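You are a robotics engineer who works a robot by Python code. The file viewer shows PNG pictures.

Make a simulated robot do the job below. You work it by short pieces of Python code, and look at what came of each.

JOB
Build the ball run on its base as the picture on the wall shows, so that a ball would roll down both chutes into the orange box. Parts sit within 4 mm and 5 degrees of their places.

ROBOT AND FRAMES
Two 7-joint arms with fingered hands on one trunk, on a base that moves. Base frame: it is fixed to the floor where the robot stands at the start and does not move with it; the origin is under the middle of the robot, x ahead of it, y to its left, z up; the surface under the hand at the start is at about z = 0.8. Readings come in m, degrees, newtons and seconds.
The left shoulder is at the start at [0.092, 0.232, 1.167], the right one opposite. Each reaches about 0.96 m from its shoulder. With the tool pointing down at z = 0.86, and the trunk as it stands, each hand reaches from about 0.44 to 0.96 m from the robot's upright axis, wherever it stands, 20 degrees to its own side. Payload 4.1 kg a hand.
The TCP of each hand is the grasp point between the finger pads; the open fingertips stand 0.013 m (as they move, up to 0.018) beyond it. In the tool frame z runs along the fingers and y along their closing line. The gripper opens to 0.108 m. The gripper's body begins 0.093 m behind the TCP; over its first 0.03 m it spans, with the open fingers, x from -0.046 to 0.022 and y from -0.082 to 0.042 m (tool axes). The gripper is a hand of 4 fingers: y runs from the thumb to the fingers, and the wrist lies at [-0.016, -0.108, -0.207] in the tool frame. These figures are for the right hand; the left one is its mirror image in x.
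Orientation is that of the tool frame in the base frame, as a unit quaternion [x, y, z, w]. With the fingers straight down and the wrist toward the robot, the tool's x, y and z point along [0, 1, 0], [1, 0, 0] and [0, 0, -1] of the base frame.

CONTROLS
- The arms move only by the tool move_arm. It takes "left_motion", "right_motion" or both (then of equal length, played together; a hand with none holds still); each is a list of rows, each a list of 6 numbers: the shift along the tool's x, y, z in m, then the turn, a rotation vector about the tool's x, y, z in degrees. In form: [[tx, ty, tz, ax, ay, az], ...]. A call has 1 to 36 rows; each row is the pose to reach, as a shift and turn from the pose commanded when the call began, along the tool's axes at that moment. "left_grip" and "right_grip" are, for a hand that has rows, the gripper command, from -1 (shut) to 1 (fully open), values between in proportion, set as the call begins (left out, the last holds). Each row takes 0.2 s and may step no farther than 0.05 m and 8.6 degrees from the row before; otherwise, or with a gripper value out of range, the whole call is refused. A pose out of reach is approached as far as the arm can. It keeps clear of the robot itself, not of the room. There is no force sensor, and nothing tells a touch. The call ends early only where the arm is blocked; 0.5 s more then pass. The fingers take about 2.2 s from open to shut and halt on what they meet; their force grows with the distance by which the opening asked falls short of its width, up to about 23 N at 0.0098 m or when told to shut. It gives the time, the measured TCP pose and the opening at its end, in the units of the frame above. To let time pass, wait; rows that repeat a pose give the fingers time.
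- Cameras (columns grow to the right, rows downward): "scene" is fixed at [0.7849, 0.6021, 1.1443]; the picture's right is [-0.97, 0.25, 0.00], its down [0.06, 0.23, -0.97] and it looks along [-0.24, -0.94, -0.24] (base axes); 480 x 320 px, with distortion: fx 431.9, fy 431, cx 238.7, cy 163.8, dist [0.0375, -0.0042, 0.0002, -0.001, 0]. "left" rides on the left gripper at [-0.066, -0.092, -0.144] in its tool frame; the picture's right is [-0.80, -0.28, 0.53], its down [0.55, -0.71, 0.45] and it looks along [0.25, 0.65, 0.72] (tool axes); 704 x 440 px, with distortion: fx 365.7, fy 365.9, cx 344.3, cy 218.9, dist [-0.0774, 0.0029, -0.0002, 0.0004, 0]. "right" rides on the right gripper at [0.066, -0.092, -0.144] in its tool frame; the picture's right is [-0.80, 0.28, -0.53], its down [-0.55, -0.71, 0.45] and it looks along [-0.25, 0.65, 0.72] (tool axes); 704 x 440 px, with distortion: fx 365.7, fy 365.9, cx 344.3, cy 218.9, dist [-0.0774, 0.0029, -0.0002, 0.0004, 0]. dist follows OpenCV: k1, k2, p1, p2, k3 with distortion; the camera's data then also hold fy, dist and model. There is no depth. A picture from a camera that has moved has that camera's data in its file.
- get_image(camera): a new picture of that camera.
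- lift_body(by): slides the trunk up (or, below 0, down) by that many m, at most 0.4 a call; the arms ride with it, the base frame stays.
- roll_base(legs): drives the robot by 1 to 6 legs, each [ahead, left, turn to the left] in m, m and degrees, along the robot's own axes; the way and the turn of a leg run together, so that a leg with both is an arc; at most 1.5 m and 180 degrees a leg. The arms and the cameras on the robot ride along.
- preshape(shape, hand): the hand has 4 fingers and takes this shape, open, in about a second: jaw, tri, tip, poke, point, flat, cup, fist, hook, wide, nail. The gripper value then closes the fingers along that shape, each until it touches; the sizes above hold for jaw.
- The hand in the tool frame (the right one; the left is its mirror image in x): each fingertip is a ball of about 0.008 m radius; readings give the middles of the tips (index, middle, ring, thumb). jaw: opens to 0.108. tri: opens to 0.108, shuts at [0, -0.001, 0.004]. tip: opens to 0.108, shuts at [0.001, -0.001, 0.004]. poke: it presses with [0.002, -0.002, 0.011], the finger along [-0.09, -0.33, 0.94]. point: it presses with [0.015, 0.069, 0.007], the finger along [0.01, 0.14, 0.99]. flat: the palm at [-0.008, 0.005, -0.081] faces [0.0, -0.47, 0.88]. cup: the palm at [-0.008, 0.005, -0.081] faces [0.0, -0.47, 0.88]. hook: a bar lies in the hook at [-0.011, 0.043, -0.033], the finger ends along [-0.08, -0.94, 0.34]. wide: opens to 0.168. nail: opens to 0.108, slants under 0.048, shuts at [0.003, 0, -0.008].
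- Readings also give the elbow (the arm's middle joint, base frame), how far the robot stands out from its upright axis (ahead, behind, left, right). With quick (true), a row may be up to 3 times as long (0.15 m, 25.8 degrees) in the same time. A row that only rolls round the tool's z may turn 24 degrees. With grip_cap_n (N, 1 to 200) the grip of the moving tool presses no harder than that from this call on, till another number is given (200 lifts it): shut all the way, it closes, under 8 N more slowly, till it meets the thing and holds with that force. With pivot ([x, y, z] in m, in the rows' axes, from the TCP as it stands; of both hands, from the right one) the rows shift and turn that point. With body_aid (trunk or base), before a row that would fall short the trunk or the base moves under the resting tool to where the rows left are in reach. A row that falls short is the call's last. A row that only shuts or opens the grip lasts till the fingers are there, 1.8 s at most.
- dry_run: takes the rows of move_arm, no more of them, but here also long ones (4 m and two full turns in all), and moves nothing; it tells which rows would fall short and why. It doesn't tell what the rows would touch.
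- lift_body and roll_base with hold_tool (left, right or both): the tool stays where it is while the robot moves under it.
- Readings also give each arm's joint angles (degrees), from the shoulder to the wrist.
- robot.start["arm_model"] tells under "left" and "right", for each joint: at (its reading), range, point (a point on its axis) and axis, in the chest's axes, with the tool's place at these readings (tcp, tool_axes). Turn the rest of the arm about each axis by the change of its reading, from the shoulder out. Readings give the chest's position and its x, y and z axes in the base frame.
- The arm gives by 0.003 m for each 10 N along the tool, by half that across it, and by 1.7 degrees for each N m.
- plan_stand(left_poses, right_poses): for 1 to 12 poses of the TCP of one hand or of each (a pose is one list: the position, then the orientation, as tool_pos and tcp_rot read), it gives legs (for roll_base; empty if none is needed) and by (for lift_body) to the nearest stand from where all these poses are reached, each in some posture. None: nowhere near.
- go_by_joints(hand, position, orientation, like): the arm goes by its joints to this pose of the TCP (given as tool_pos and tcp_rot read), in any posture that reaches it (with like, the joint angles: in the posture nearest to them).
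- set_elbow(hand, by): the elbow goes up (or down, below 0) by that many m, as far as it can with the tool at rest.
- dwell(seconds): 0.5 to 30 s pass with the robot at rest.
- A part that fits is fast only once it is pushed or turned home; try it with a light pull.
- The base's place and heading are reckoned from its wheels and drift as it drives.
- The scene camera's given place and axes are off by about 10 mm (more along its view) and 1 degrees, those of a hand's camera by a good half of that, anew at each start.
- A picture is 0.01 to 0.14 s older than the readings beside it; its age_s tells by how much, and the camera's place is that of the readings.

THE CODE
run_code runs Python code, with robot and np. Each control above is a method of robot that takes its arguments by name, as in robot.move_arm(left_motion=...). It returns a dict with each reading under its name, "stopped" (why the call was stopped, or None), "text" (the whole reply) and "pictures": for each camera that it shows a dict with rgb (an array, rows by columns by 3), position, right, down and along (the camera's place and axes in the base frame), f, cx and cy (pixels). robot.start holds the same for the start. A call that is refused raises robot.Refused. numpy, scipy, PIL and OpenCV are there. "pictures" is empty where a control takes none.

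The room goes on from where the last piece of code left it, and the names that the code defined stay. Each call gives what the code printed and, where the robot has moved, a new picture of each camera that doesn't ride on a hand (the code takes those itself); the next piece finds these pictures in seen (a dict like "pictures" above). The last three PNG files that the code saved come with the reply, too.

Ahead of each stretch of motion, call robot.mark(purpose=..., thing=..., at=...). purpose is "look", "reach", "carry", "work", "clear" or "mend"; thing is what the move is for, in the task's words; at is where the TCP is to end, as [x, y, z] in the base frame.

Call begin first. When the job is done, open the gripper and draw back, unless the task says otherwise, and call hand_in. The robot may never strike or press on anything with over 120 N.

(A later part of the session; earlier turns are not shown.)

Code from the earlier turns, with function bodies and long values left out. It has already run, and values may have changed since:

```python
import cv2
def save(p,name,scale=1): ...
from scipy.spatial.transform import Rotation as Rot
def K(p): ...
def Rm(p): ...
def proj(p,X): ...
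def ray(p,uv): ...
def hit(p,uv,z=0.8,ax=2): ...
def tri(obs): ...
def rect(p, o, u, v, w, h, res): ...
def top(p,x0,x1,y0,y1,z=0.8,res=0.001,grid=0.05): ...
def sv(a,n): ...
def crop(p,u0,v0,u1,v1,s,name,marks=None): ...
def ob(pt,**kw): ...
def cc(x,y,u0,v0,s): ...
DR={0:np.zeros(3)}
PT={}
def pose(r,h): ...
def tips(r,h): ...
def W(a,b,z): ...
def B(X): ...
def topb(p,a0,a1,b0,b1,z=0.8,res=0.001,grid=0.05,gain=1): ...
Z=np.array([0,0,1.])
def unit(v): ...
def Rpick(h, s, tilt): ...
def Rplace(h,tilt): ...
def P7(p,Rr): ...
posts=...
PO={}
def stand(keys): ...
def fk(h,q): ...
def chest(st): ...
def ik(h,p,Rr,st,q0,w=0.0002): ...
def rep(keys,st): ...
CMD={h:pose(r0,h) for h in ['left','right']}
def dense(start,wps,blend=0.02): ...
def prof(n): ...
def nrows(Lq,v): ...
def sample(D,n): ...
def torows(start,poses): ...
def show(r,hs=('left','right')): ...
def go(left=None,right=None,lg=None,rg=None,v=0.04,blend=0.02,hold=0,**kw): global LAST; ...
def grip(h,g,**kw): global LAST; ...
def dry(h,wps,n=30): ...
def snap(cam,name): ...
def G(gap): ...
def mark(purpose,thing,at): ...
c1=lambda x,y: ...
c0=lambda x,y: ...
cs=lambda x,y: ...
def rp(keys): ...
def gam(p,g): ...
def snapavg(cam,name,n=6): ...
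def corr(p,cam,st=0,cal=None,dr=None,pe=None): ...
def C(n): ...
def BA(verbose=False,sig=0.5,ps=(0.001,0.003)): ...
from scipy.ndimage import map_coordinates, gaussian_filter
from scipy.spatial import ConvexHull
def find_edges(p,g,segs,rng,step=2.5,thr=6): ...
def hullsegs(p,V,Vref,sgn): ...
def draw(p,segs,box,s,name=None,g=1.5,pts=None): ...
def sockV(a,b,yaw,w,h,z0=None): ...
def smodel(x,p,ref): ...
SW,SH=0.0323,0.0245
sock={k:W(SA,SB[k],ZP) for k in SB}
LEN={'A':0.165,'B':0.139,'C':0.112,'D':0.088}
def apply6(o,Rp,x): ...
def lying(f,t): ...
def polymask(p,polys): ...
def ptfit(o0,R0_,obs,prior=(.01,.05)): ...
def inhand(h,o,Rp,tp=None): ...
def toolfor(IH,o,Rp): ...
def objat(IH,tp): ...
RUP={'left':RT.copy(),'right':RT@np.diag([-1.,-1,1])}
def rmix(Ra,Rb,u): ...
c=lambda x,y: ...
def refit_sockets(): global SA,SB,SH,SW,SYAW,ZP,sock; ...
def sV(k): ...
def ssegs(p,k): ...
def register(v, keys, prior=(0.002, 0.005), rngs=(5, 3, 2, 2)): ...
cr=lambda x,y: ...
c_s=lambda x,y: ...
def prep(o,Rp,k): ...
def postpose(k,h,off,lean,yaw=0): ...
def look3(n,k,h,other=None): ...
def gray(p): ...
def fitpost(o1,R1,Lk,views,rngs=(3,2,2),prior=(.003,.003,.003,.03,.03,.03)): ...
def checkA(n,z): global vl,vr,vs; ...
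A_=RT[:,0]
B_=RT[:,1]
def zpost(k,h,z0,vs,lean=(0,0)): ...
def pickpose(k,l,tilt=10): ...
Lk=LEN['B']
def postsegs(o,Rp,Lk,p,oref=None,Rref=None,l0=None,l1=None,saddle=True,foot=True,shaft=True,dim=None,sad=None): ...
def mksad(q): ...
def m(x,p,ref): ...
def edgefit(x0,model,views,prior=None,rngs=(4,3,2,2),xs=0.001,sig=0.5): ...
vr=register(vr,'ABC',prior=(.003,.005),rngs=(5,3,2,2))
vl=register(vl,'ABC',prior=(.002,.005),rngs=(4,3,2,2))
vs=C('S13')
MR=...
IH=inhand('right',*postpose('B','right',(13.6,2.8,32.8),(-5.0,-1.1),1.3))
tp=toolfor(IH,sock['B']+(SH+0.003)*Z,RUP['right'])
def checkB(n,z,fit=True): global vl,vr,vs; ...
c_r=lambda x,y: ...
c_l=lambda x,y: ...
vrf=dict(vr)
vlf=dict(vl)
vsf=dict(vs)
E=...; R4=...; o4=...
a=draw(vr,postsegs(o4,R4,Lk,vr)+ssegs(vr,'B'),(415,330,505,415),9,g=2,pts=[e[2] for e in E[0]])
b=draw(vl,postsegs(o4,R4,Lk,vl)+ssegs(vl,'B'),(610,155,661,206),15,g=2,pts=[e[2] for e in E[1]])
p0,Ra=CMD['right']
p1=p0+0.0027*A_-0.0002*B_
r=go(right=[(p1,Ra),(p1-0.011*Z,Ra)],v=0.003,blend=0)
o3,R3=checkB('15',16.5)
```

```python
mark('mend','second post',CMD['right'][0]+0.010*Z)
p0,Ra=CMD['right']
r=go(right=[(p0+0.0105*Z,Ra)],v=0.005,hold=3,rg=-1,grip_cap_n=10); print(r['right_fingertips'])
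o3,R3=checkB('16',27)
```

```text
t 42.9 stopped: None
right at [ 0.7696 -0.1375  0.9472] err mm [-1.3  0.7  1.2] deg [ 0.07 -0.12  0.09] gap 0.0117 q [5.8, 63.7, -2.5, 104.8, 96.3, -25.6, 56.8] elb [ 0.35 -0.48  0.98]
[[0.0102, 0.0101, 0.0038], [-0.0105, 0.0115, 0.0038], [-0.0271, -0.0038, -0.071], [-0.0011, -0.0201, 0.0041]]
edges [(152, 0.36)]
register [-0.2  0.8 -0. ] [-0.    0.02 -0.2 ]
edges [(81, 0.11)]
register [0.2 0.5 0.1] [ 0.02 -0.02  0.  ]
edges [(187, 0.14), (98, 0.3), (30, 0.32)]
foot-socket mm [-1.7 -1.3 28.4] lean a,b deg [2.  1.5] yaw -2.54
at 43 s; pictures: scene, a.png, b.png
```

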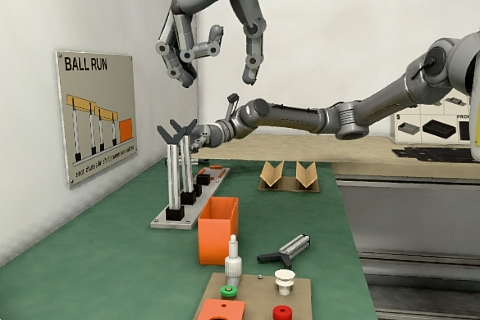

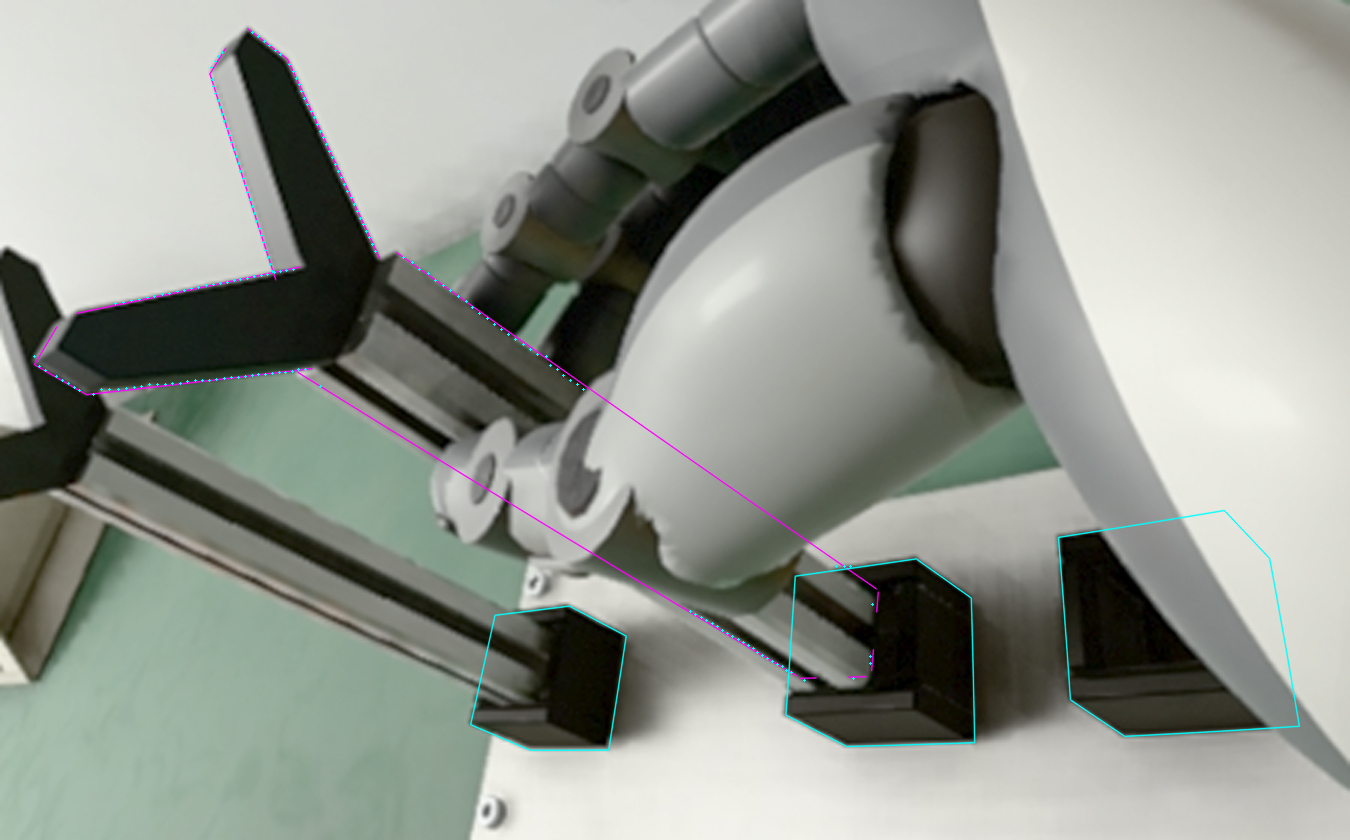

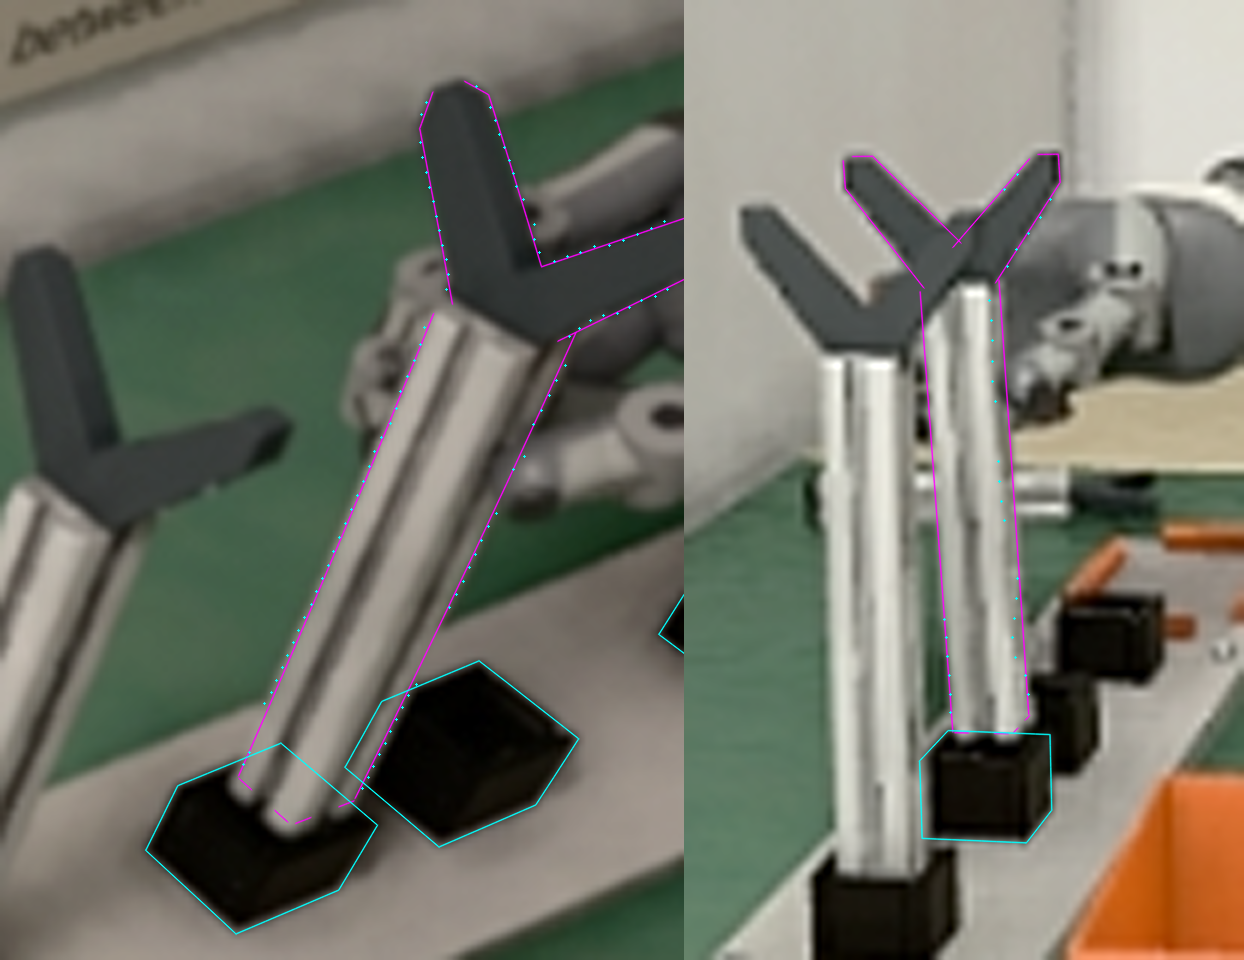

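```python
LEN['B']=Lk=0.140
def footfit(k,views,o3,R3,dz=-0.001,off=(0,0)):
    vv=[]
    for v in views: q=dict(v); q['kw']=dict(saddle=False,l1=0.045); vv.append(q)
    o4,R4,E=fitpost(o3+dz*Z+W(*off,0),R3,LEN[k],vv,rngs=(3,2,2),prior=(.003,.003,.0007,.005,.005,.01))
    top=o3+LEN[k]*R3[:,2]; z=unit(top-o4); x=unit(R3[:,0]-z*(R3[:,0]@z)); R5=np.array([x,np.cross(z,x),z]).T
    prep(o4,R5,k); return o4,R5,E
def footpic(k,o4,R4,E,views,name='a.png'):
    ims=[]
    for v,e in zip(views,E):
        u=proj(v,sock[k]+0.025*Z)[0]; rad=int(0.028/np.linalg.norm(v['position']-sock[k])*v['f']*1.2); s=max(1,int(round(330/rad)))
        H,Wd=v['rgb'].shape[:2]; u0=int(min(max(u[0]-rad,0),Wd-2*rad)); v0=int(min(max(u[1]-rad,0),H-2*rad))
        im=draw(v,postsegs(o4,R4,LEN[k],v)+ssegs(v,k),(u0,v0,u0+2*rad,v0+2*rad),s,g=2,pts=[q[2] for q in e]); ims.append(cv2.resize(im,(640,640)))
    sv(np.hstack(ims),name)
o4,R4,E=footfit('B',[vr,vl,vs],o3,R3,off=(-.001,.001))
IH=inhand('right',o4,R4)
tp=toolfor(IH,sock['B']+(SH+0.002)*Z,RUP['right'])
mark('carry','second post',tp[0]-0.0265*Z)
r=go(right=[tp],v=0.005,hold=1); print(r['right_fingertips'])
o3,R3=checkB('17',26.5)
o4,R4,E=footfit('B',[vr,vl,vs],o3,R3,dz=0); footpic('B',o4,R4,E[:2],[vr,vl])
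```

```text
edges [(23, 0.19), (14, 0.37), (12, 0.17)]
foot-socket mm [-1.8 -1.7 27.5] lean a,b deg [2.04 1.66] yaw -2.54
t 45.0 stopped: None
right at [ 0.7687 -0.1394  0.9471] err mm [-0.6 -0.1  2.2] deg [0.13 0.33 0.15] gap 0.0112 q [6.1, 59.9, 2.0, 101.8, 104.2, -31.0, 45.9] elb [ 0.35 -0.47  0.96]
[[0.0101, 0.0099, 0.0048], [-0.0089, 0.0125, 0.005], [-0.0271, -0.0038, -0.071], [-0.0011, -0.0201, 0.0041]]
edges [(158, 0.32)]
register [-0.8  1.1 -0.7] [-0.03  0.05 -0.2 ]
edges [(81, 0.12)]
register [0.2 0.5 0.1] [ 0.02 -0.02  0.  ]
edges [(169, 0.28), (91, 0.35), (38, 0.38)]
foot-socket mm [-0.6 -3.8 26.2] lean a,b deg [0.51 1.22] yaw -1.33
edges [(20, 0.48), (13, 0.11), (12, 0.27)]
foot-socket mm [-0.5 -4.5 26.1] lean a,b deg [0.47 1.51] yaw -1.33
at 45 s; pictures: scene, b.png, a.png
```

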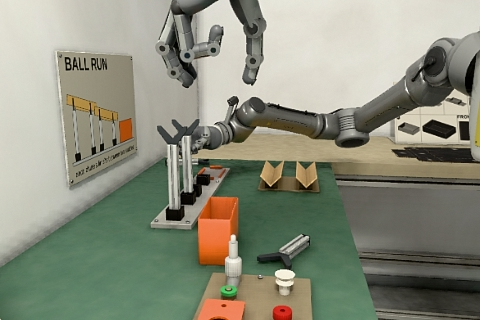

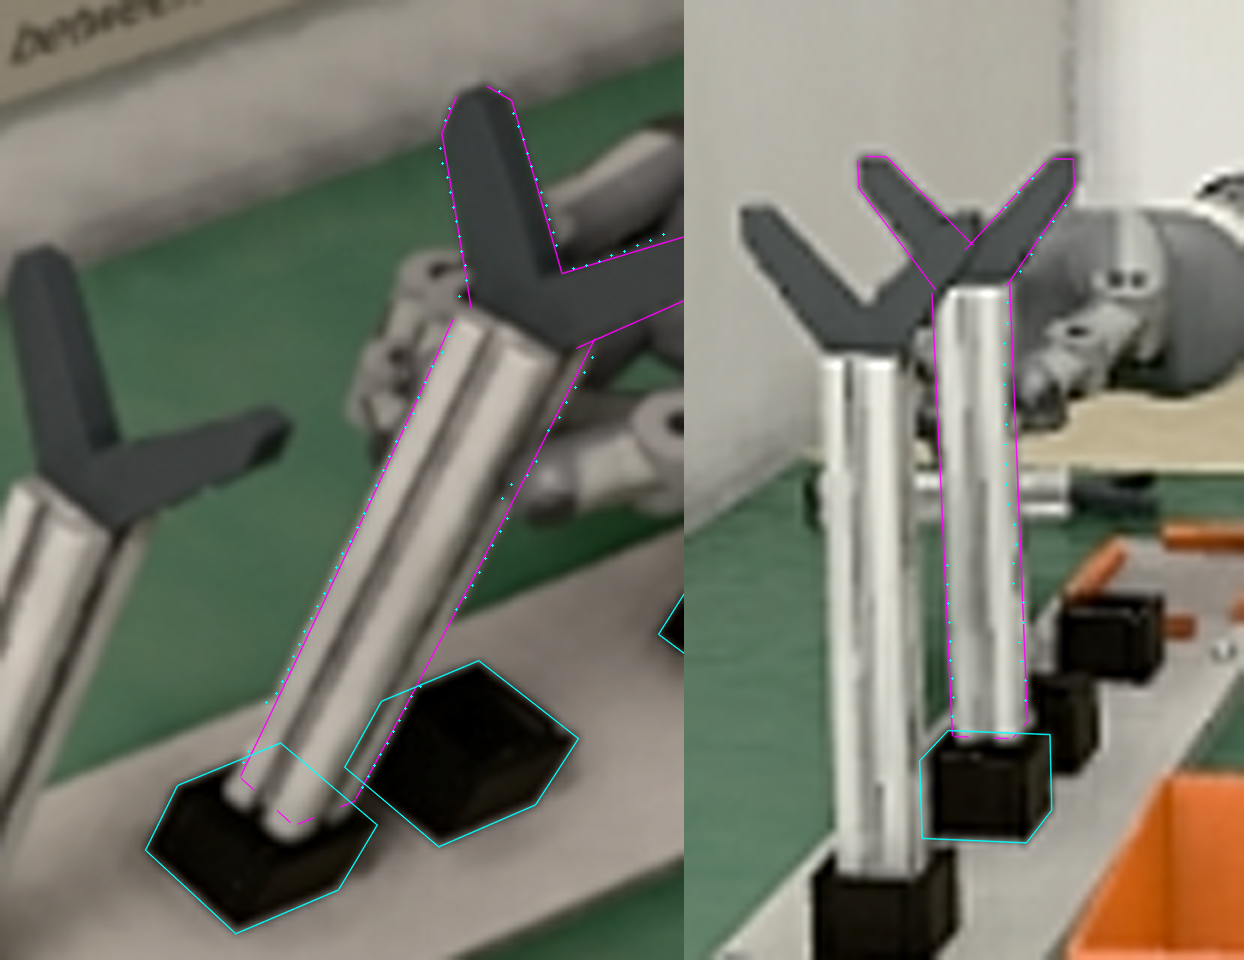

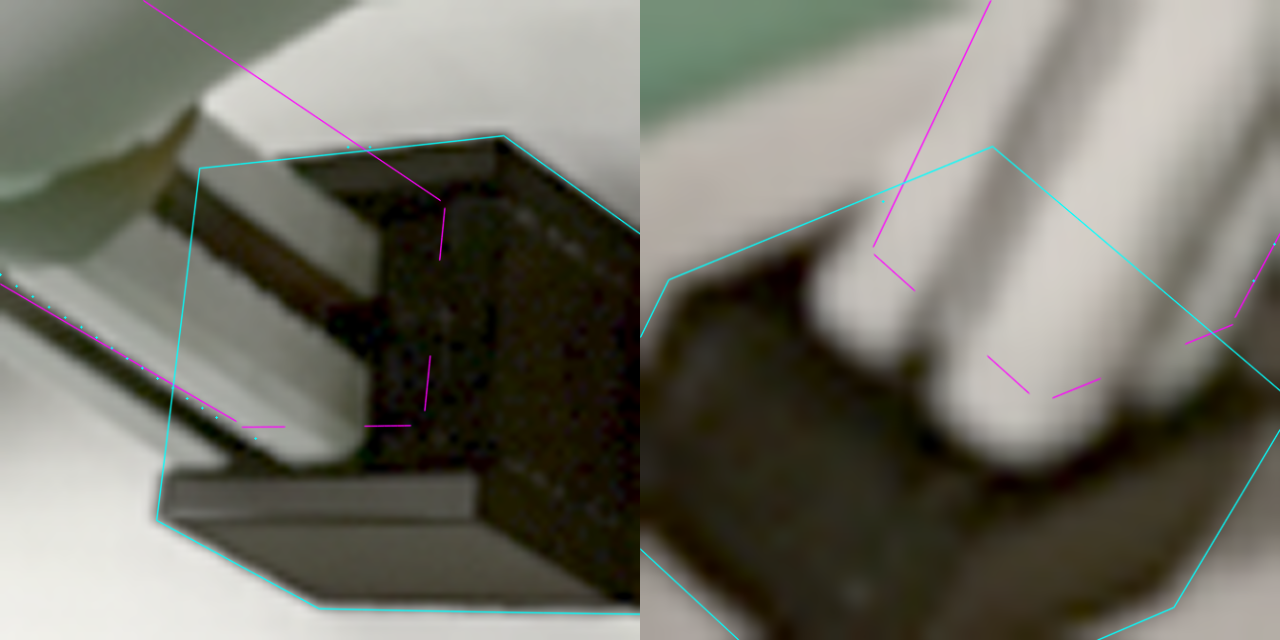

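```python
def footsegs(o,Rp,p,l0=0.003,h=0.0098):
    c=Rp.T@(p['position']-o); T=lambda *v:o+Rp@np.array(v); sg=[]
    for i in(1,-1):
        for a,b in((-.0085,-.004),(.004,.0085)):
            for vis,(P0,P1) in((i*c[0]>.01,(T(i*h,a,l0),T(i*h,b,l0))),(i*c[1]>.01,(T(a,i*h,l0),T(b,i*h,l0)))):
                if vis:
                    u0,u1,u2=proj(p,[P0,P1,P0+Rp[:,2]*0.003]); d=unit(u1-u0); n=np.array([d[1],-d[0]]); sg.append((P0,P1,1 if n@(u2-u0)>0 else -1))
    return sg
def footgrid(k,h,v,z,Rp=None,span=9,ctr=(0,0)):
    Rp=RUP[h] if Rp is None else Rp; g=gray(v); best=[]
    o=sock[k]+z*1e-3*Z; sg=footsegs(o,Rp,v); ts=np.linspace(0.1,0.9,6)
    X=np.array([s[0]+(s[1]-s[0])*t for s in sg for t in ts])
    N=[]
    for s in sg:
        u0,u1=proj(v,[s[0],s[1]]); d=unit(u1-u0); N+=[np.array([d[1],-d[0]])*s[2]]*len(ts)
    N=np.array(N)
    for da in ctr[0]+np.arange(-span,span+.01,.25):
        for db in ctr[1]+np.arange(-span,span+.01,.25):
            u=proj(v,X+W(da*1e-3,db*1e-3,0)); f=lambda k_:map_coordinates(g,(u+k_*N).T[::-1],order=1)
            best.append((np.mean(np.sqrt(np.clip(f(1.0)-f(-1.0),0,None))),da,db))
    s,da,db=max(best); return da,db,round(s,1)
def regview(n,k,h,z,others,hand=None):
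    v=C(n); oP,RP=postpose(k,h,(0,0,z),(0,0))
    def shadow(p,o,Rp,l0):
        V=np.array([o+Rp@np.array([i*.013,j*.013,l]) for i in(-1,1) for j in(-1,1) for l in(l0,.12)]); uv=proj(p,V); return uv[ConvexHull(uv).vertices]
    v['mask']=polymask(v,[shadow(v,oP,RP,max(0,0.024-z*1e-3))]+[shadow(v,sock[q],RUP['left'],0.024) for q in others]+(hand or []))
    return v
def drawfoot(k,h,v,off,rad=0.03,Rp=None):
    o=sock[k]+W(*off)*1e-3; u=proj(v,sock[k]+0.022*Z)[0]; rad=int(rad/np.linalg.norm(v['position']-sock[k])*v['f']*1.2); s=max(1,int(round(330/rad)))
    H,Wd=v['rgb'].shape[:2]; u0=int(min(max(u[0]-rad,0),Wd-2*rad)); v0=int(min(max(u[1]-rad,0),H-2*rad))
    return cv2.resize(draw(v,footsegs(o,RUP[h] if Rp is None else Rp,v)+ssegs(v,k),(u0,v0,u0+2*rad,v0+2*rad),s,g=2),(400,400),interpolation=cv2.INTER_AREA)
PALM=[[(540,330),(704,340),(704,440),(635,440),(590,400)]]
rows=[]
for n,z in(('14',27),('15',24.5),('16',27.5),('17',26.5)):
    a=register(regview('R'+n,'B','right',z,'A',PALM),'B',prior=(.002,.001),rngs=(4,3,2)); b=register(regview('L'+n,'B','right',z,'A'),'ABC',prior=(.003,.005),rngs=(3,2))
    fa=footgrid('B','right',a,z); fb=footgrid('B','right',b,z); print(n,z,'own',fa,'left',fb)
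    rows.append(np.vstack([drawfoot('B','right',a,(fa[0],fa[1],z)),drawfoot('B','right',b,(fb[0],fb[1],z))]))
sv(np.hstack(rows),'a.png')
```

```text
edges [(47, 0.15)]
register [-0.1  0.4  0.4] [ 0. -0.  0.]
edges [(77, 0.11)]
register [0.4 0.8 0. ] [ 0.05 -0.03  0.02]
14 27 own (np.float64(-3.0), np.float64(0.75), np.float64(6.6)) left (np.float64(-3.25), np.float64(0.75), np.float64(8.7))
edges [(48, 0.2)]
register [-0.5 -0.4  0. ] [-0.  0.  0.]
edges [(77, 0.13)]
register [0.3 0.5 0.1] [ 0.03 -0.03  0.  ]
15 24.5 own (np.float64(-5.0), np.float64(-0.25), np.float64(6.6)) left (np.float64(-5.25), np.float64(-1.75), np.float64(8.4))
edges [(49, 0.13)]
register [0.1 0.1 0.4] [ 0. -0.  0.]
edges [(77, 0.11)]
register [0.2 0.5 0.2] [ 0.02 -0.02  0.  ]
16 27.5 own (np.float64(-3.5), np.float64(1.0), np.float64(6.4)) left (np.float64(-2.75), np.float64(1.5), np.float64(8.5))
edges [(51, 0.09)]
register [-0.6  0.   0. ] [0. 0. 0.]
edges [(78, 0.12)]
register [0.2 0.5 0.1] [ 0.02 -0.02  0.  ]
17 26.5 own (np.float64(-3.25), np.float64(2.25), np.float64(5.8)) left (np.float64(-3.5), np.float64(2.25), np.float64(8.7))
at 45 s; pictures: a.png
```

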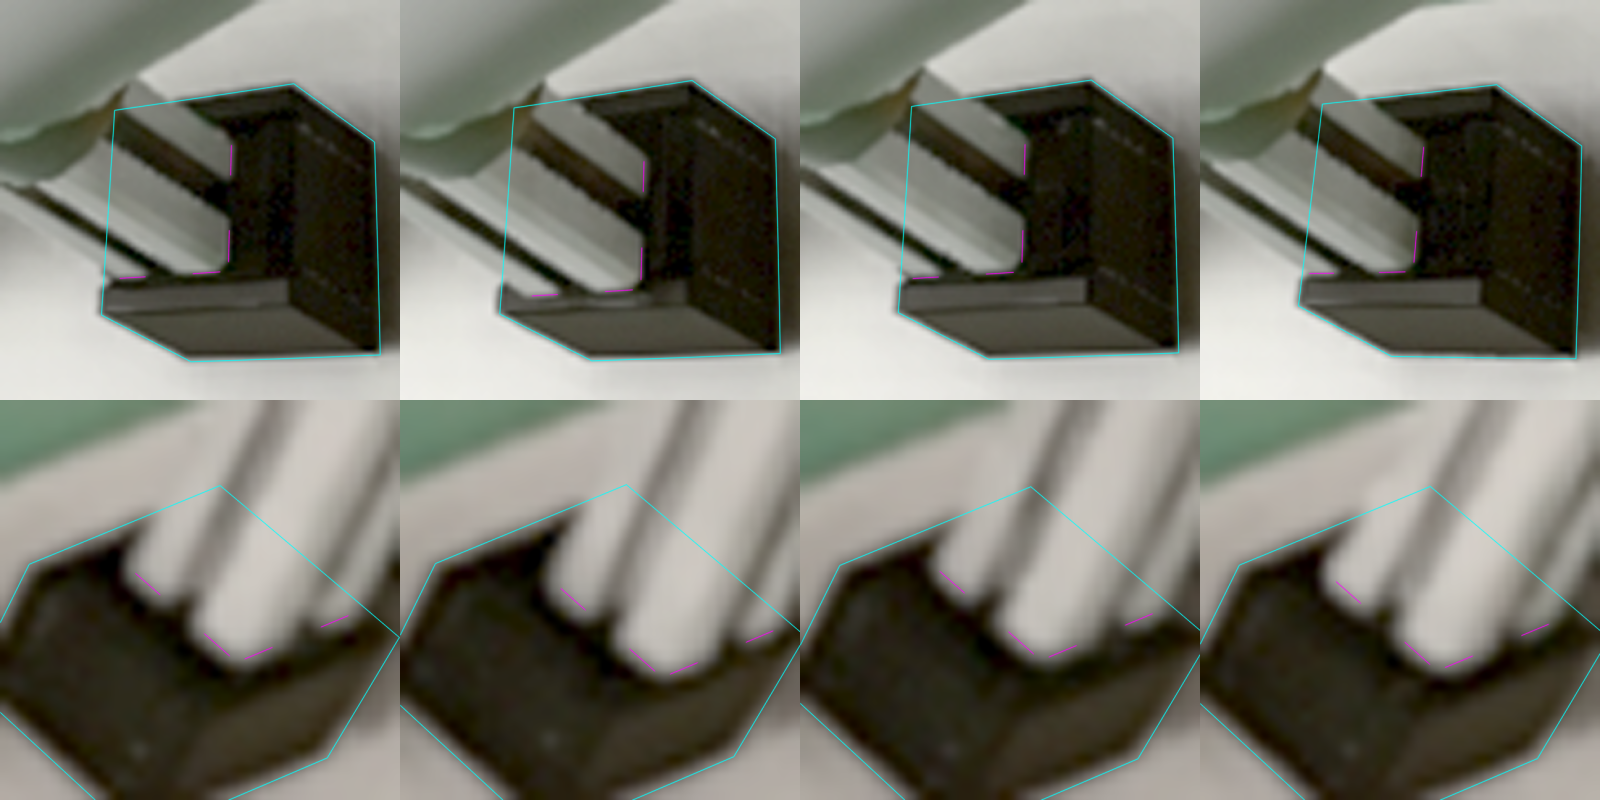

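```python
for i in range(2):
    r=robot.dwell(seconds=0.5); n='18%d'%i; snap('right','R'+n)
    a=register(regview('R'+n,'B','right',26.5,'A',PALM),'B',prior=(.002,.001),rngs=(4,3,2))
    print(r['clock'],footgrid('B','right',a,26.5),r['right_fingertips'],r['right_finger_gap'])
```

```text
edges [(49, 0.11)]
register [-0.7 -0.2 -0.1] [-0.  0.  0.]
45.5 (np.float64(-3.0), np.float64(2.25), np.float64(5.5)) [[0.0101, 0.0099, 0.0048], [-0.0089, 0.0125, 0.005], [-0.0271, -0.0038, -0.071], [-0.0011, -0.0201, 0.0041]] 0.0112
edges [(47, 0.14)]
register [-0.7 -0.3 -0.1] [-0.  0.  0.]
46.0 (np.float64(-3.0), np.float64(2.5), np.float64(5.3)) [[0.0101, 0.0099, 0.0048], [-0.0089, 0.0125, 0.005], [-0.0271, -0.0038, -0.071], [-0.0011, -0.0201, 0.0041]] 0.0112
at 46 s; pictures: scene
```

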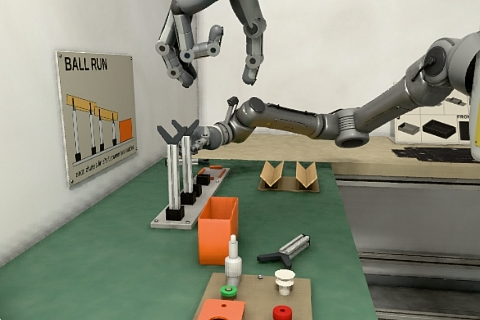

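```python
def footB(n,z):
    snapavg('right','R'+n,2); snapavg('left','L'+n,2)
    a=register(regview('R'+n,'B','right',z,'A',PALM),'B',prior=(.002,.001),rngs=(4,3,2)); b=register(regview('L'+n,'B','right',z,'A'),'ABC',prior=(.003,.005),rngs=(3,2))
    fa=footgrid('B','right',a,z); fb=footgrid('B','right',b,z); print(n,z,'own',fa,'left',fb)
    sv(np.hstack([drawfoot('B','right',a,(fa[0],fa[1],z)),drawfoot('B','right',b,(fb[0],fb[1],z))]),'a.png'); return fa,fb
p0,Ra=CMD['right']
r=go(right=[(p0+0.0031*A_-0.0023*B_,Ra)],v=0.003); print(r['right_fingertips'])
footB('19',26.3)
```

```text
t 47.1 stopped: None
right at [ 0.7718 -0.1414  0.9479] err mm [-0.6  0.3  3. ] deg [0.13 0.33 0.15] gap 0.0112 q [6.6, 59.6, 2.2, 100.8, 104.8, -31.7, 45.1] elb [ 0.34 -0.47  0.96]
[[0.0101, 0.0099, 0.0048], [-0.0089, 0.0125, 0.005], [-0.0271, -0.0038, -0.071], [-0.0011, -0.0201, 0.0041]]
edges [(47, 0.14)]
register [ 0.  -0.2  0.2] [-0. -0. -0.]
edges [(77, 0.12)]
register [0.2 0.5 0.1] [ 0.02 -0.02  0.01]
19 26.3 own (np.float64(0.75), np.float64(0.25), np.float64(5.6)) left (np.float64(0.5), np.float64(-0.25), np.float64(8.5))
at 47 s; pictures: scene, a.png
```

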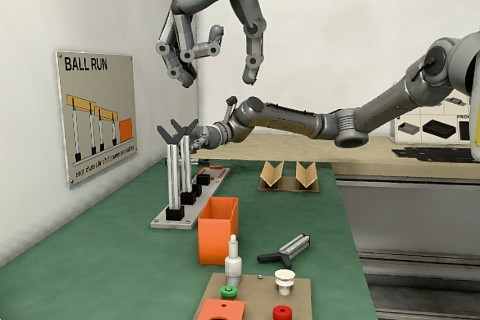

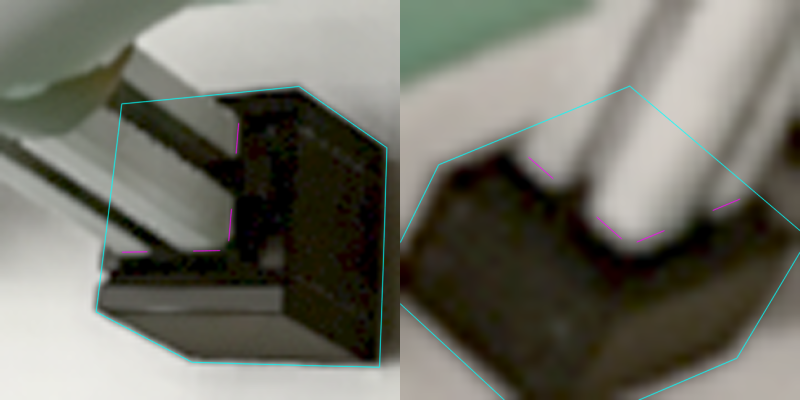

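```python
p0,Ra=CMD['right']
r=go(right=[(p0-0.011*Z,Ra)],v=0.004); print(r['right_fingertips'])
o3,R3=checkB('20',16.5)
```

```text
t 48.8 stopped: None
right at [ 0.7707 -0.1411  0.9368] err mm [-1.7  0.5  2.9] deg [0.13 0.33 0.15] gap 0.0112 q [6.5, 58.4, 2.2, 99.9, 105.1, -32.1, 43.3] elb [ 0.34 -0.46  0.95]
[[0.0101, 0.0099, 0.0048], [-0.0089, 0.0125, 0.005], [-0.0271, -0.0038, -0.071], [-0.0011, -0.0201, 0.0041]]
edges [(166, 0.36)]
register [-0.8  0.5 -0.6] [-0.07  0.05 -0.2 ]
edges [(83, 0.12)]
register [0.2 0.5 0.2] [ 0.02 -0.02  0.  ]
edges [(68, 0.82), (93, 0.34), (22, 0.48)]
foot-socket mm [ 2.  -3.8 19. ] lean a,b deg [-0.58  2.61] yaw -0.41
at 49 s; pictures: scene, a.png, b.png
```

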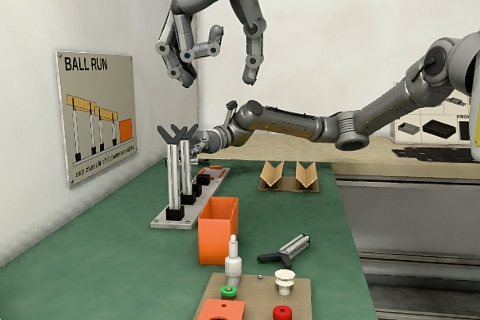

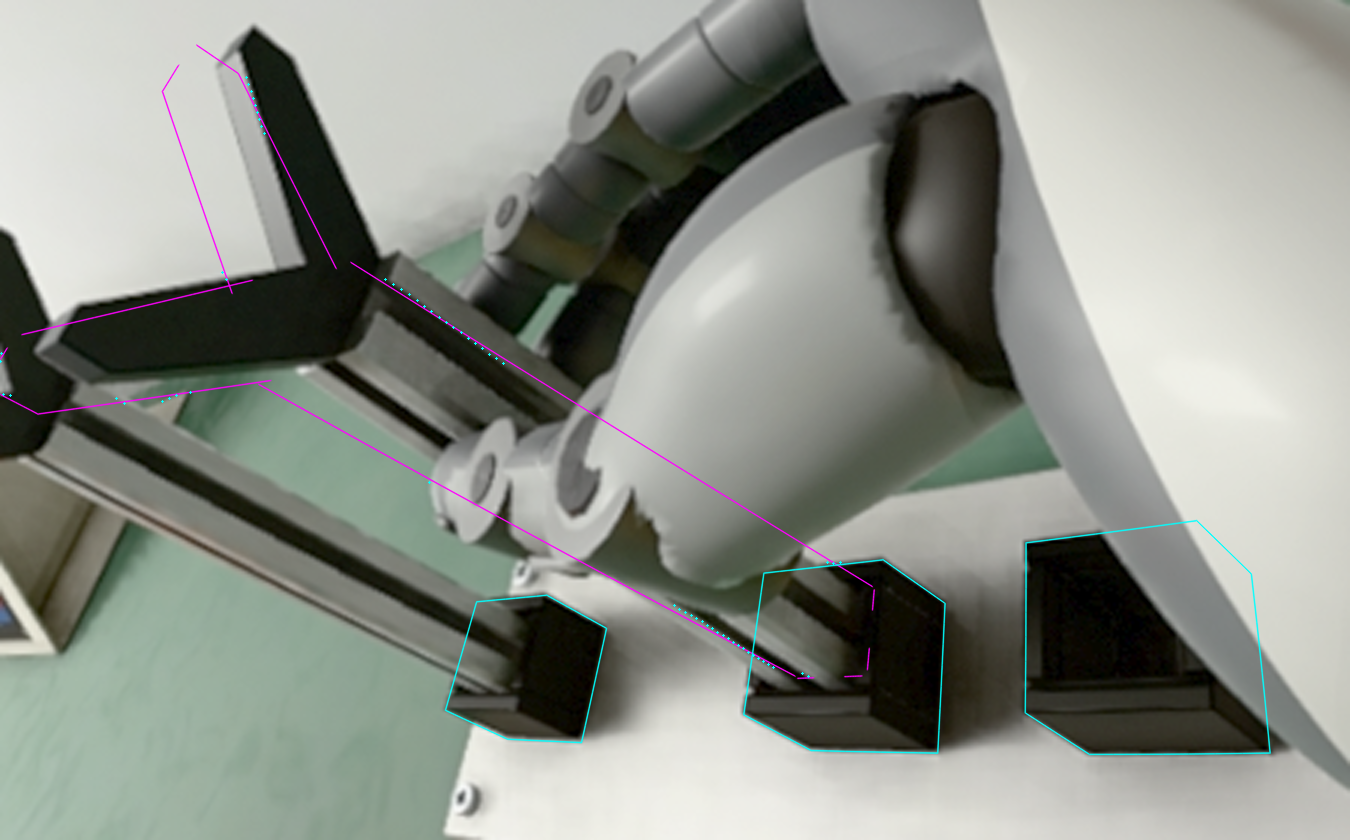

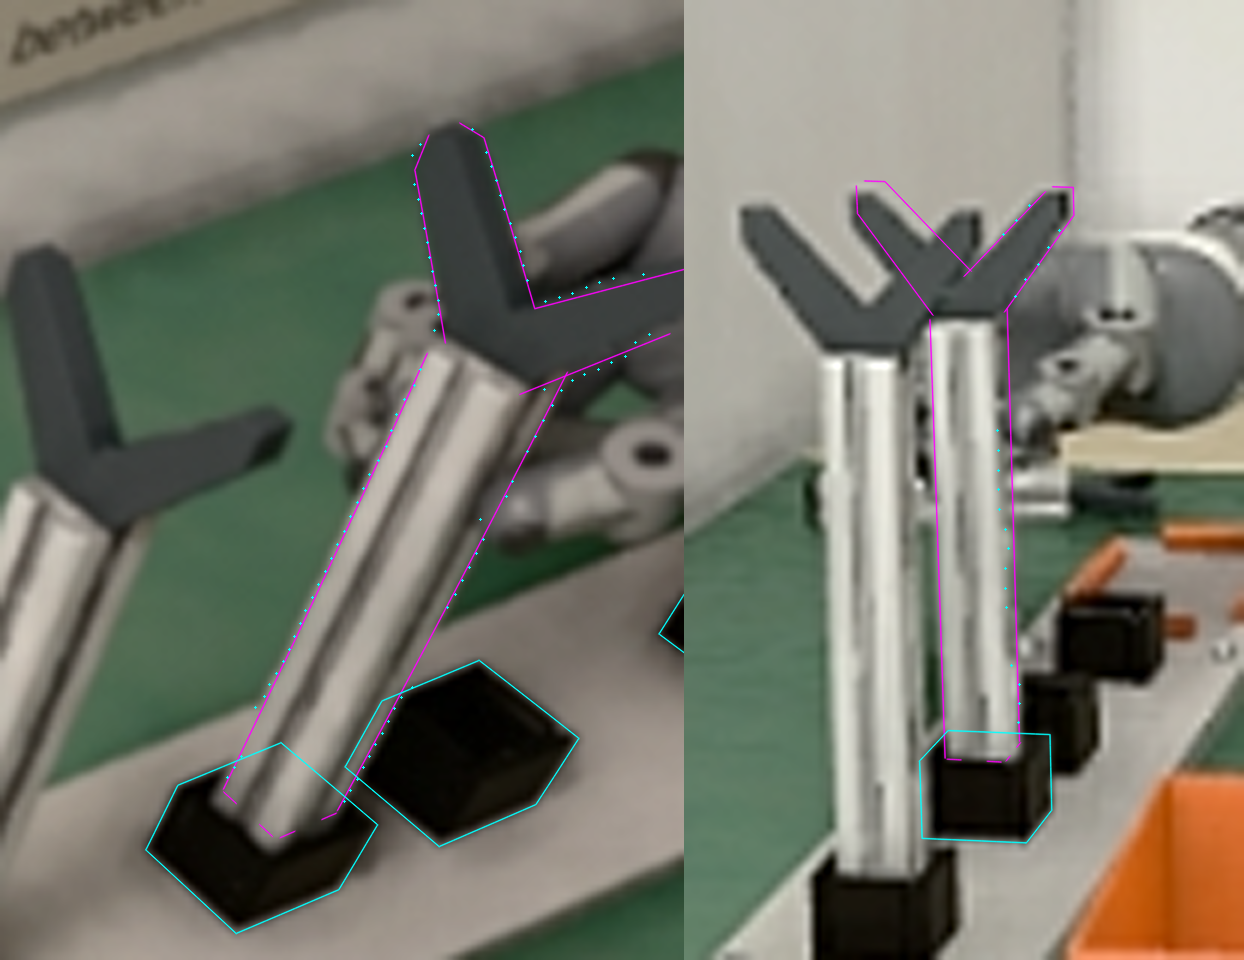

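```python
p0,Ra=CMD['right']; p1=p0-0.019*Z-0.0015*A_+0.0022*B_
mark('work','second post',p1)
r=go(right=[(p1,Ra)],v=0.005); print(r['right_fingertips'])
vs=snapavg('scene','S21',3); vl=snapavg('left','L21',3)
vl=register(regview('L21','B','right',0,'A'),'ABC',prior=(.003,.005),rngs=(3,2))
vs['mask']=polymask(vs,[[(140,110),(168,120),(187,120),(187,131),(181,140),(181,230),(140,230)]])
vl.pop('mask'); vl['kw']=dict(foot=False,l0=0.03); vs['kw']=dict(foot=False,shaft=False)
o,Rp,E=fitpost(*postpose('B','right',(0,0,1),(0,0)),Lk,[vl,vs],prior=(.0003,.0003,.005,.02,.02,.005)); prep(o,Rp,'B')
a=draw(vl,postsegs(o,Rp,Lk,vl)+sum([ssegs(vl,k) for k in 'ABCD'],[]),(590,45,704,205),6,g=1.2,pts=[e[2] for e in E[0]])
b=draw(vs,postsegs(o,Rp,Lk,vs)+ssegs(vs,'B'),(150,100,220,220),8,g=1.2,pts=[e[2] for e in E[1]])
sv(np.hstack([a,b]),'b.png')
```

```text
t 50.7 stopped: None
right at [ 0.7691 -0.1398  0.9208] err mm [-1.8 -0.4  5.9] deg [0.4  0.16 0.16] gap 0.0111 q [6.4, 56.5, 2.0, 98.9, 105.2, -32.3, 41.1] elb [ 0.34 -0.46  0.94]
[[0.0101, 0.0099, 0.0048], [-0.0088, 0.012, 0.0034], [-0.0271, -0.0038, -0.071], [-0.0011, -0.0201, 0.0041]]
edges [(77, 0.14)]
register [0.  0.2 0.5] [-0.04 -0.03 -0.02]
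edges [(88, 0.39), (11, 0.19)]
foot-socket mm [-0.1 -0.   1.6] lean a,b deg [0.35 0.57] yaw 0.01
at 51 s; pictures: scene, b.png
```

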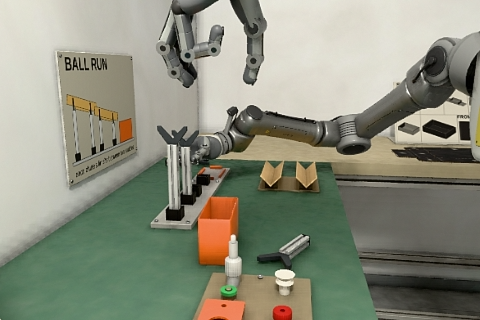

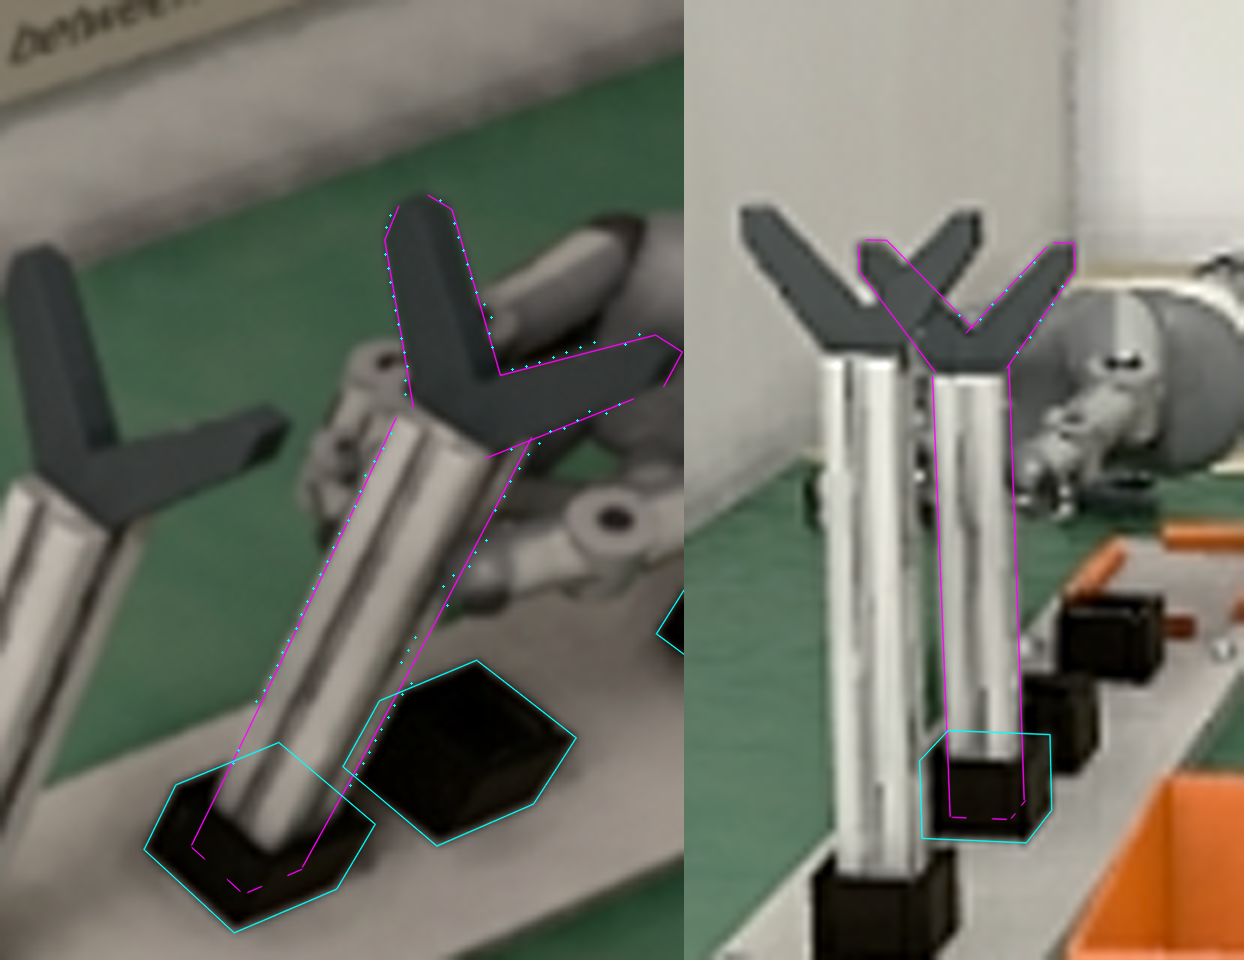

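```python
def emu(tp,st):
    # pose in the present base place that equals tp seen from stand st=(a,b,heading)
    Rz=Rot.from_euler('z',st[2],degrees=True).as_matrix(); return Rz.T@(tp[0]-W(st[0],st[1],0)),Rz.T@tp[1]
pC,RC=pickpose('C',0.085)
qC=(sock['C']+0.085*Z-0.008*B_+0.005*A_,Rplace('right',10))
p0,Ra=CMD['right']
for st in [(0.05,-0.33,0),(0.06,-0.37,0),(0.06,-0.33,10),(0.06,-0.37,10),(0.06,-0.37,15)]:
    w=[(p0-0.06*Ra[:,2]+0.02*Z,Ra),(W(.75,-.27,1.03),rmix(Ra,RC,.5))]+[emu(t,st) for t in [(pC+0.12*Z,RC),(pC,RC),(pC+0.1*Z,RC),(qC[0]+0.06*Z,qC[1]),qC]]
    rows=torows(CMD['right'],w); print(st,robot.dry_run(right_motion=rows)['text'].split('right fingertips')[0][:400])
    PO['Cp']=('right',pC,RC); PO['Cq']=('right',)+qC; rep(['Cp','Cq'],st+(0,))
```

```text
(0.05, -0.33, 0) every row is in reach

stand (0.05, -0.33, 0, 0)
  Cp [ 47.  64. -36.  56. 110. -79. -92.] err 0.000 0.0 elb [ 0.54 -0.72  1.07] wr [ 0.88 -0.69  1.02]
  Cq [ 58.  64. -77. 107. 147.  29.  19.] err 0.000 0.0 elb [ 0.56 -0.69  1.09] wr [ 0.66 -0.41  0.92]
(0.06, -0.37, 0) every row is in reach

stand (0.06, -0.37, 0, 0)
  Cp [ 46.  65. -38.  65. 111. -75. -85.] err 0.000 0.0 elb [ 0.55 -0.76  1.07] wr [ 0.88 -0.69  1.02]
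  Cq [ 61.  59. -79. 106. 151.  32.  15.] err 0.000 0.0 elb [ 0.58 -0.69  1.09] wr [ 0.66 -0.41  0.92]
(0.06, -0.33, 10) every row is in reach

stand (0.06, -0.33, 10, 0)
  Cp [ 26.  79. -25.  67. 119. -74. -91.] err 0.000 0.0 elb [ 0.55 -0.74  1.09] wr [ 0.88 -0.69  1.02]
  Cq [ 46.  77. -71. 116. 144.  34.  21.] err 0.000 0.0 elb [ 0.59 -0.68  1.1 ] wr [ 0.66 -0.41  0.92]
(0.06, -0.37, 10) every row is in reach

stand (0.06, -0.37, 10, 0)
  Cp [ 28.  78. -28.  72. 118. -70. -86.] err 0.000 0.0 elb [ 0.55 -0.77  1.09] wr [ 0.88 -0.69  1.02]
  Cq [ 50.  72. -73. 114. 149.  36.  17.] err 0.000 0.0 elb [ 0.6  -0.69  1.1 ] wr [ 0.66 -0.41  0.92]
(0.06, -0.37, 15) every row is in reach

stand (0.06, -0.37, 15, 0)
  Cp [ 15.  83. -20.  73. 122. -68. -88.] err 0.000 0.0 elb [ 0.55 -0.77  1.1 ] wr [ 0.88 -0.69  1.02]
  Cq [ 44.  78. -70. 117. 147.  38.  20.] err 0.000 0.0 elb [ 0.61 -0.69  1.11] wr [ 0.66 -0.41  0.92]
at 51 s; pictures: scene
```

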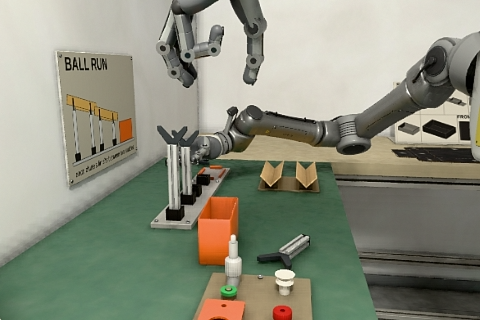

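```python
p0,Ra=CMD['right']; up=(W(.76,-.28,1.03),rmix(Ra,RC,.5))
mark('clear','second post',up[0])
r=go(right=[(p0+0.003*Z,Ra)],rg=G(0.055),hold=4)
p0,Ra=CMD['right']
r=go(right=[(p0-0.055*Ra[:,2]+0.015*Z,Ra),up],v=0.045)
snapavg('right','R22',2); snapavg('left','L22',2); snapavg('scene','S22',2)
mark('reach','third post',pC)
d=W(0.05,-0.32,0)
r=robot.roll_base(legs=[[float(d[0]),float(d[1]),0.0]]); LAST=r; print(r['text'])
```

```text
t 52.2 stopped: None
right at [ 0.7691 -0.1402  0.9204] err mm [-1.8 -0.8  2.5] deg [0.18 0.11 0.17] gap 0.0511 q [6.2, 56.7, 2.1, 99.1, 105.1, -32.3, 41.3] elb [ 0.34 -0.46  0.94]
t 55.8 stopped: None
right at [ 0.7587 -0.2802  1.0316] err mm [-1.3 -0.2  1.6] deg [ 0.04 -0.18 -0.23] gap 0.0543 q [29.8, 66.9, 14.4, 67.6, 116.9, -93.0, -22.1] elb [ 0.43 -0.45  1.05]
clock: 58.2
left_tool_pos: [0.601, -0.251, 1.1303]
left_tcp_rot: [0.818, 0.548, -0.149, 0.095]
left_finger_gap: 0.06
left_shape: tri
left_fingertips: [[-0.0102, 0.0375, 0.0041], [0.0097, 0.0377, 0.0039], [0.0273, -0.0075, -0.0597], [0.0042, -0.0387, 0.0028]]
left_joint angles: [83.5, 55.7, -54.4, 105.4, 85.2, -67.3, 54.4]
left_elbow: [0.3326, 0.1265, 1.2061]
right_tool_pos: [0.5181, -0.867, 1.0342]
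right_tcp_rot: [0.429, 0.832, 0.303, -0.177]
right_finger_gap: 0.0543
right_shape: tri
right_fingertips: [[0.0102, 0.0356, 0.0052], [-0.0086, 0.0347, 0.0051], [-0.0265, -0.0077, -0.0604], [-0.0026, -0.0365, 0.0023]]
right_joint angles: [29.7, 66.9, 14.4, 68.0, 116.9, -92.8, -21.9]
right_elbow: [0.1559, -0.902, 1.045]
trunk travel left (down, up): [-0.65, 0.29]
robot x, y, heading: [-0.0766, -0.3234, -0.1]
stands out: [0.756, 0.289, 0.522, 0.799]
chest position: [-0.0719, -0.3221, 1.1432]
chest axes: [[1.0, 0.0031, -0.0046], [-0.0031, 1.0, -0.0002], [0.0046, 0.0003, 1.0]]
at 58 s; pictures: scene
```

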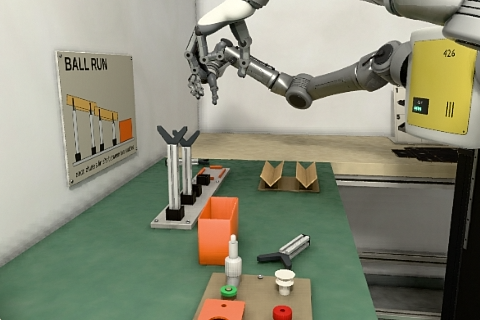

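```python
STN=1; DR[1]=np.zeros(3)
vl=snapavg('left','L23',3); vr=snapavg('right','R23',3); vs=snapavg('scene','S23',2)
KP=['scr_f1','scr_n1','scr_f2','scr_n2','pl_f1','pl_n1','pl_n2','po_bl','po_tr','box_fr','box_nr','box_fl','box_nl']
def over(v,name,s=2,box=None,extra=[]):
    box=box or (0,0,v['rgb'].shape[1],v['rgb'].shape[0])
    im=draw(v,sum([ssegs(v,k) for k in 'ABCD'],[])+extra,box,s,g=1.2)
    for k in KP:
        u=(proj(v,PT[k])[0]-box[:2]+.5)*s
        if abs(u).max()<5000: cv2.drawMarker(im,(int(u[0]),int(u[1])),(255,0,0),0,7,1)
    sv(im,name)
over(vl,'a.png'); over(vr,'b.png',extra=postsegs(*lying(*posts['C']),LEN['C'],vr))
```

```text
at 58 s; pictures: a.png, b.png
```

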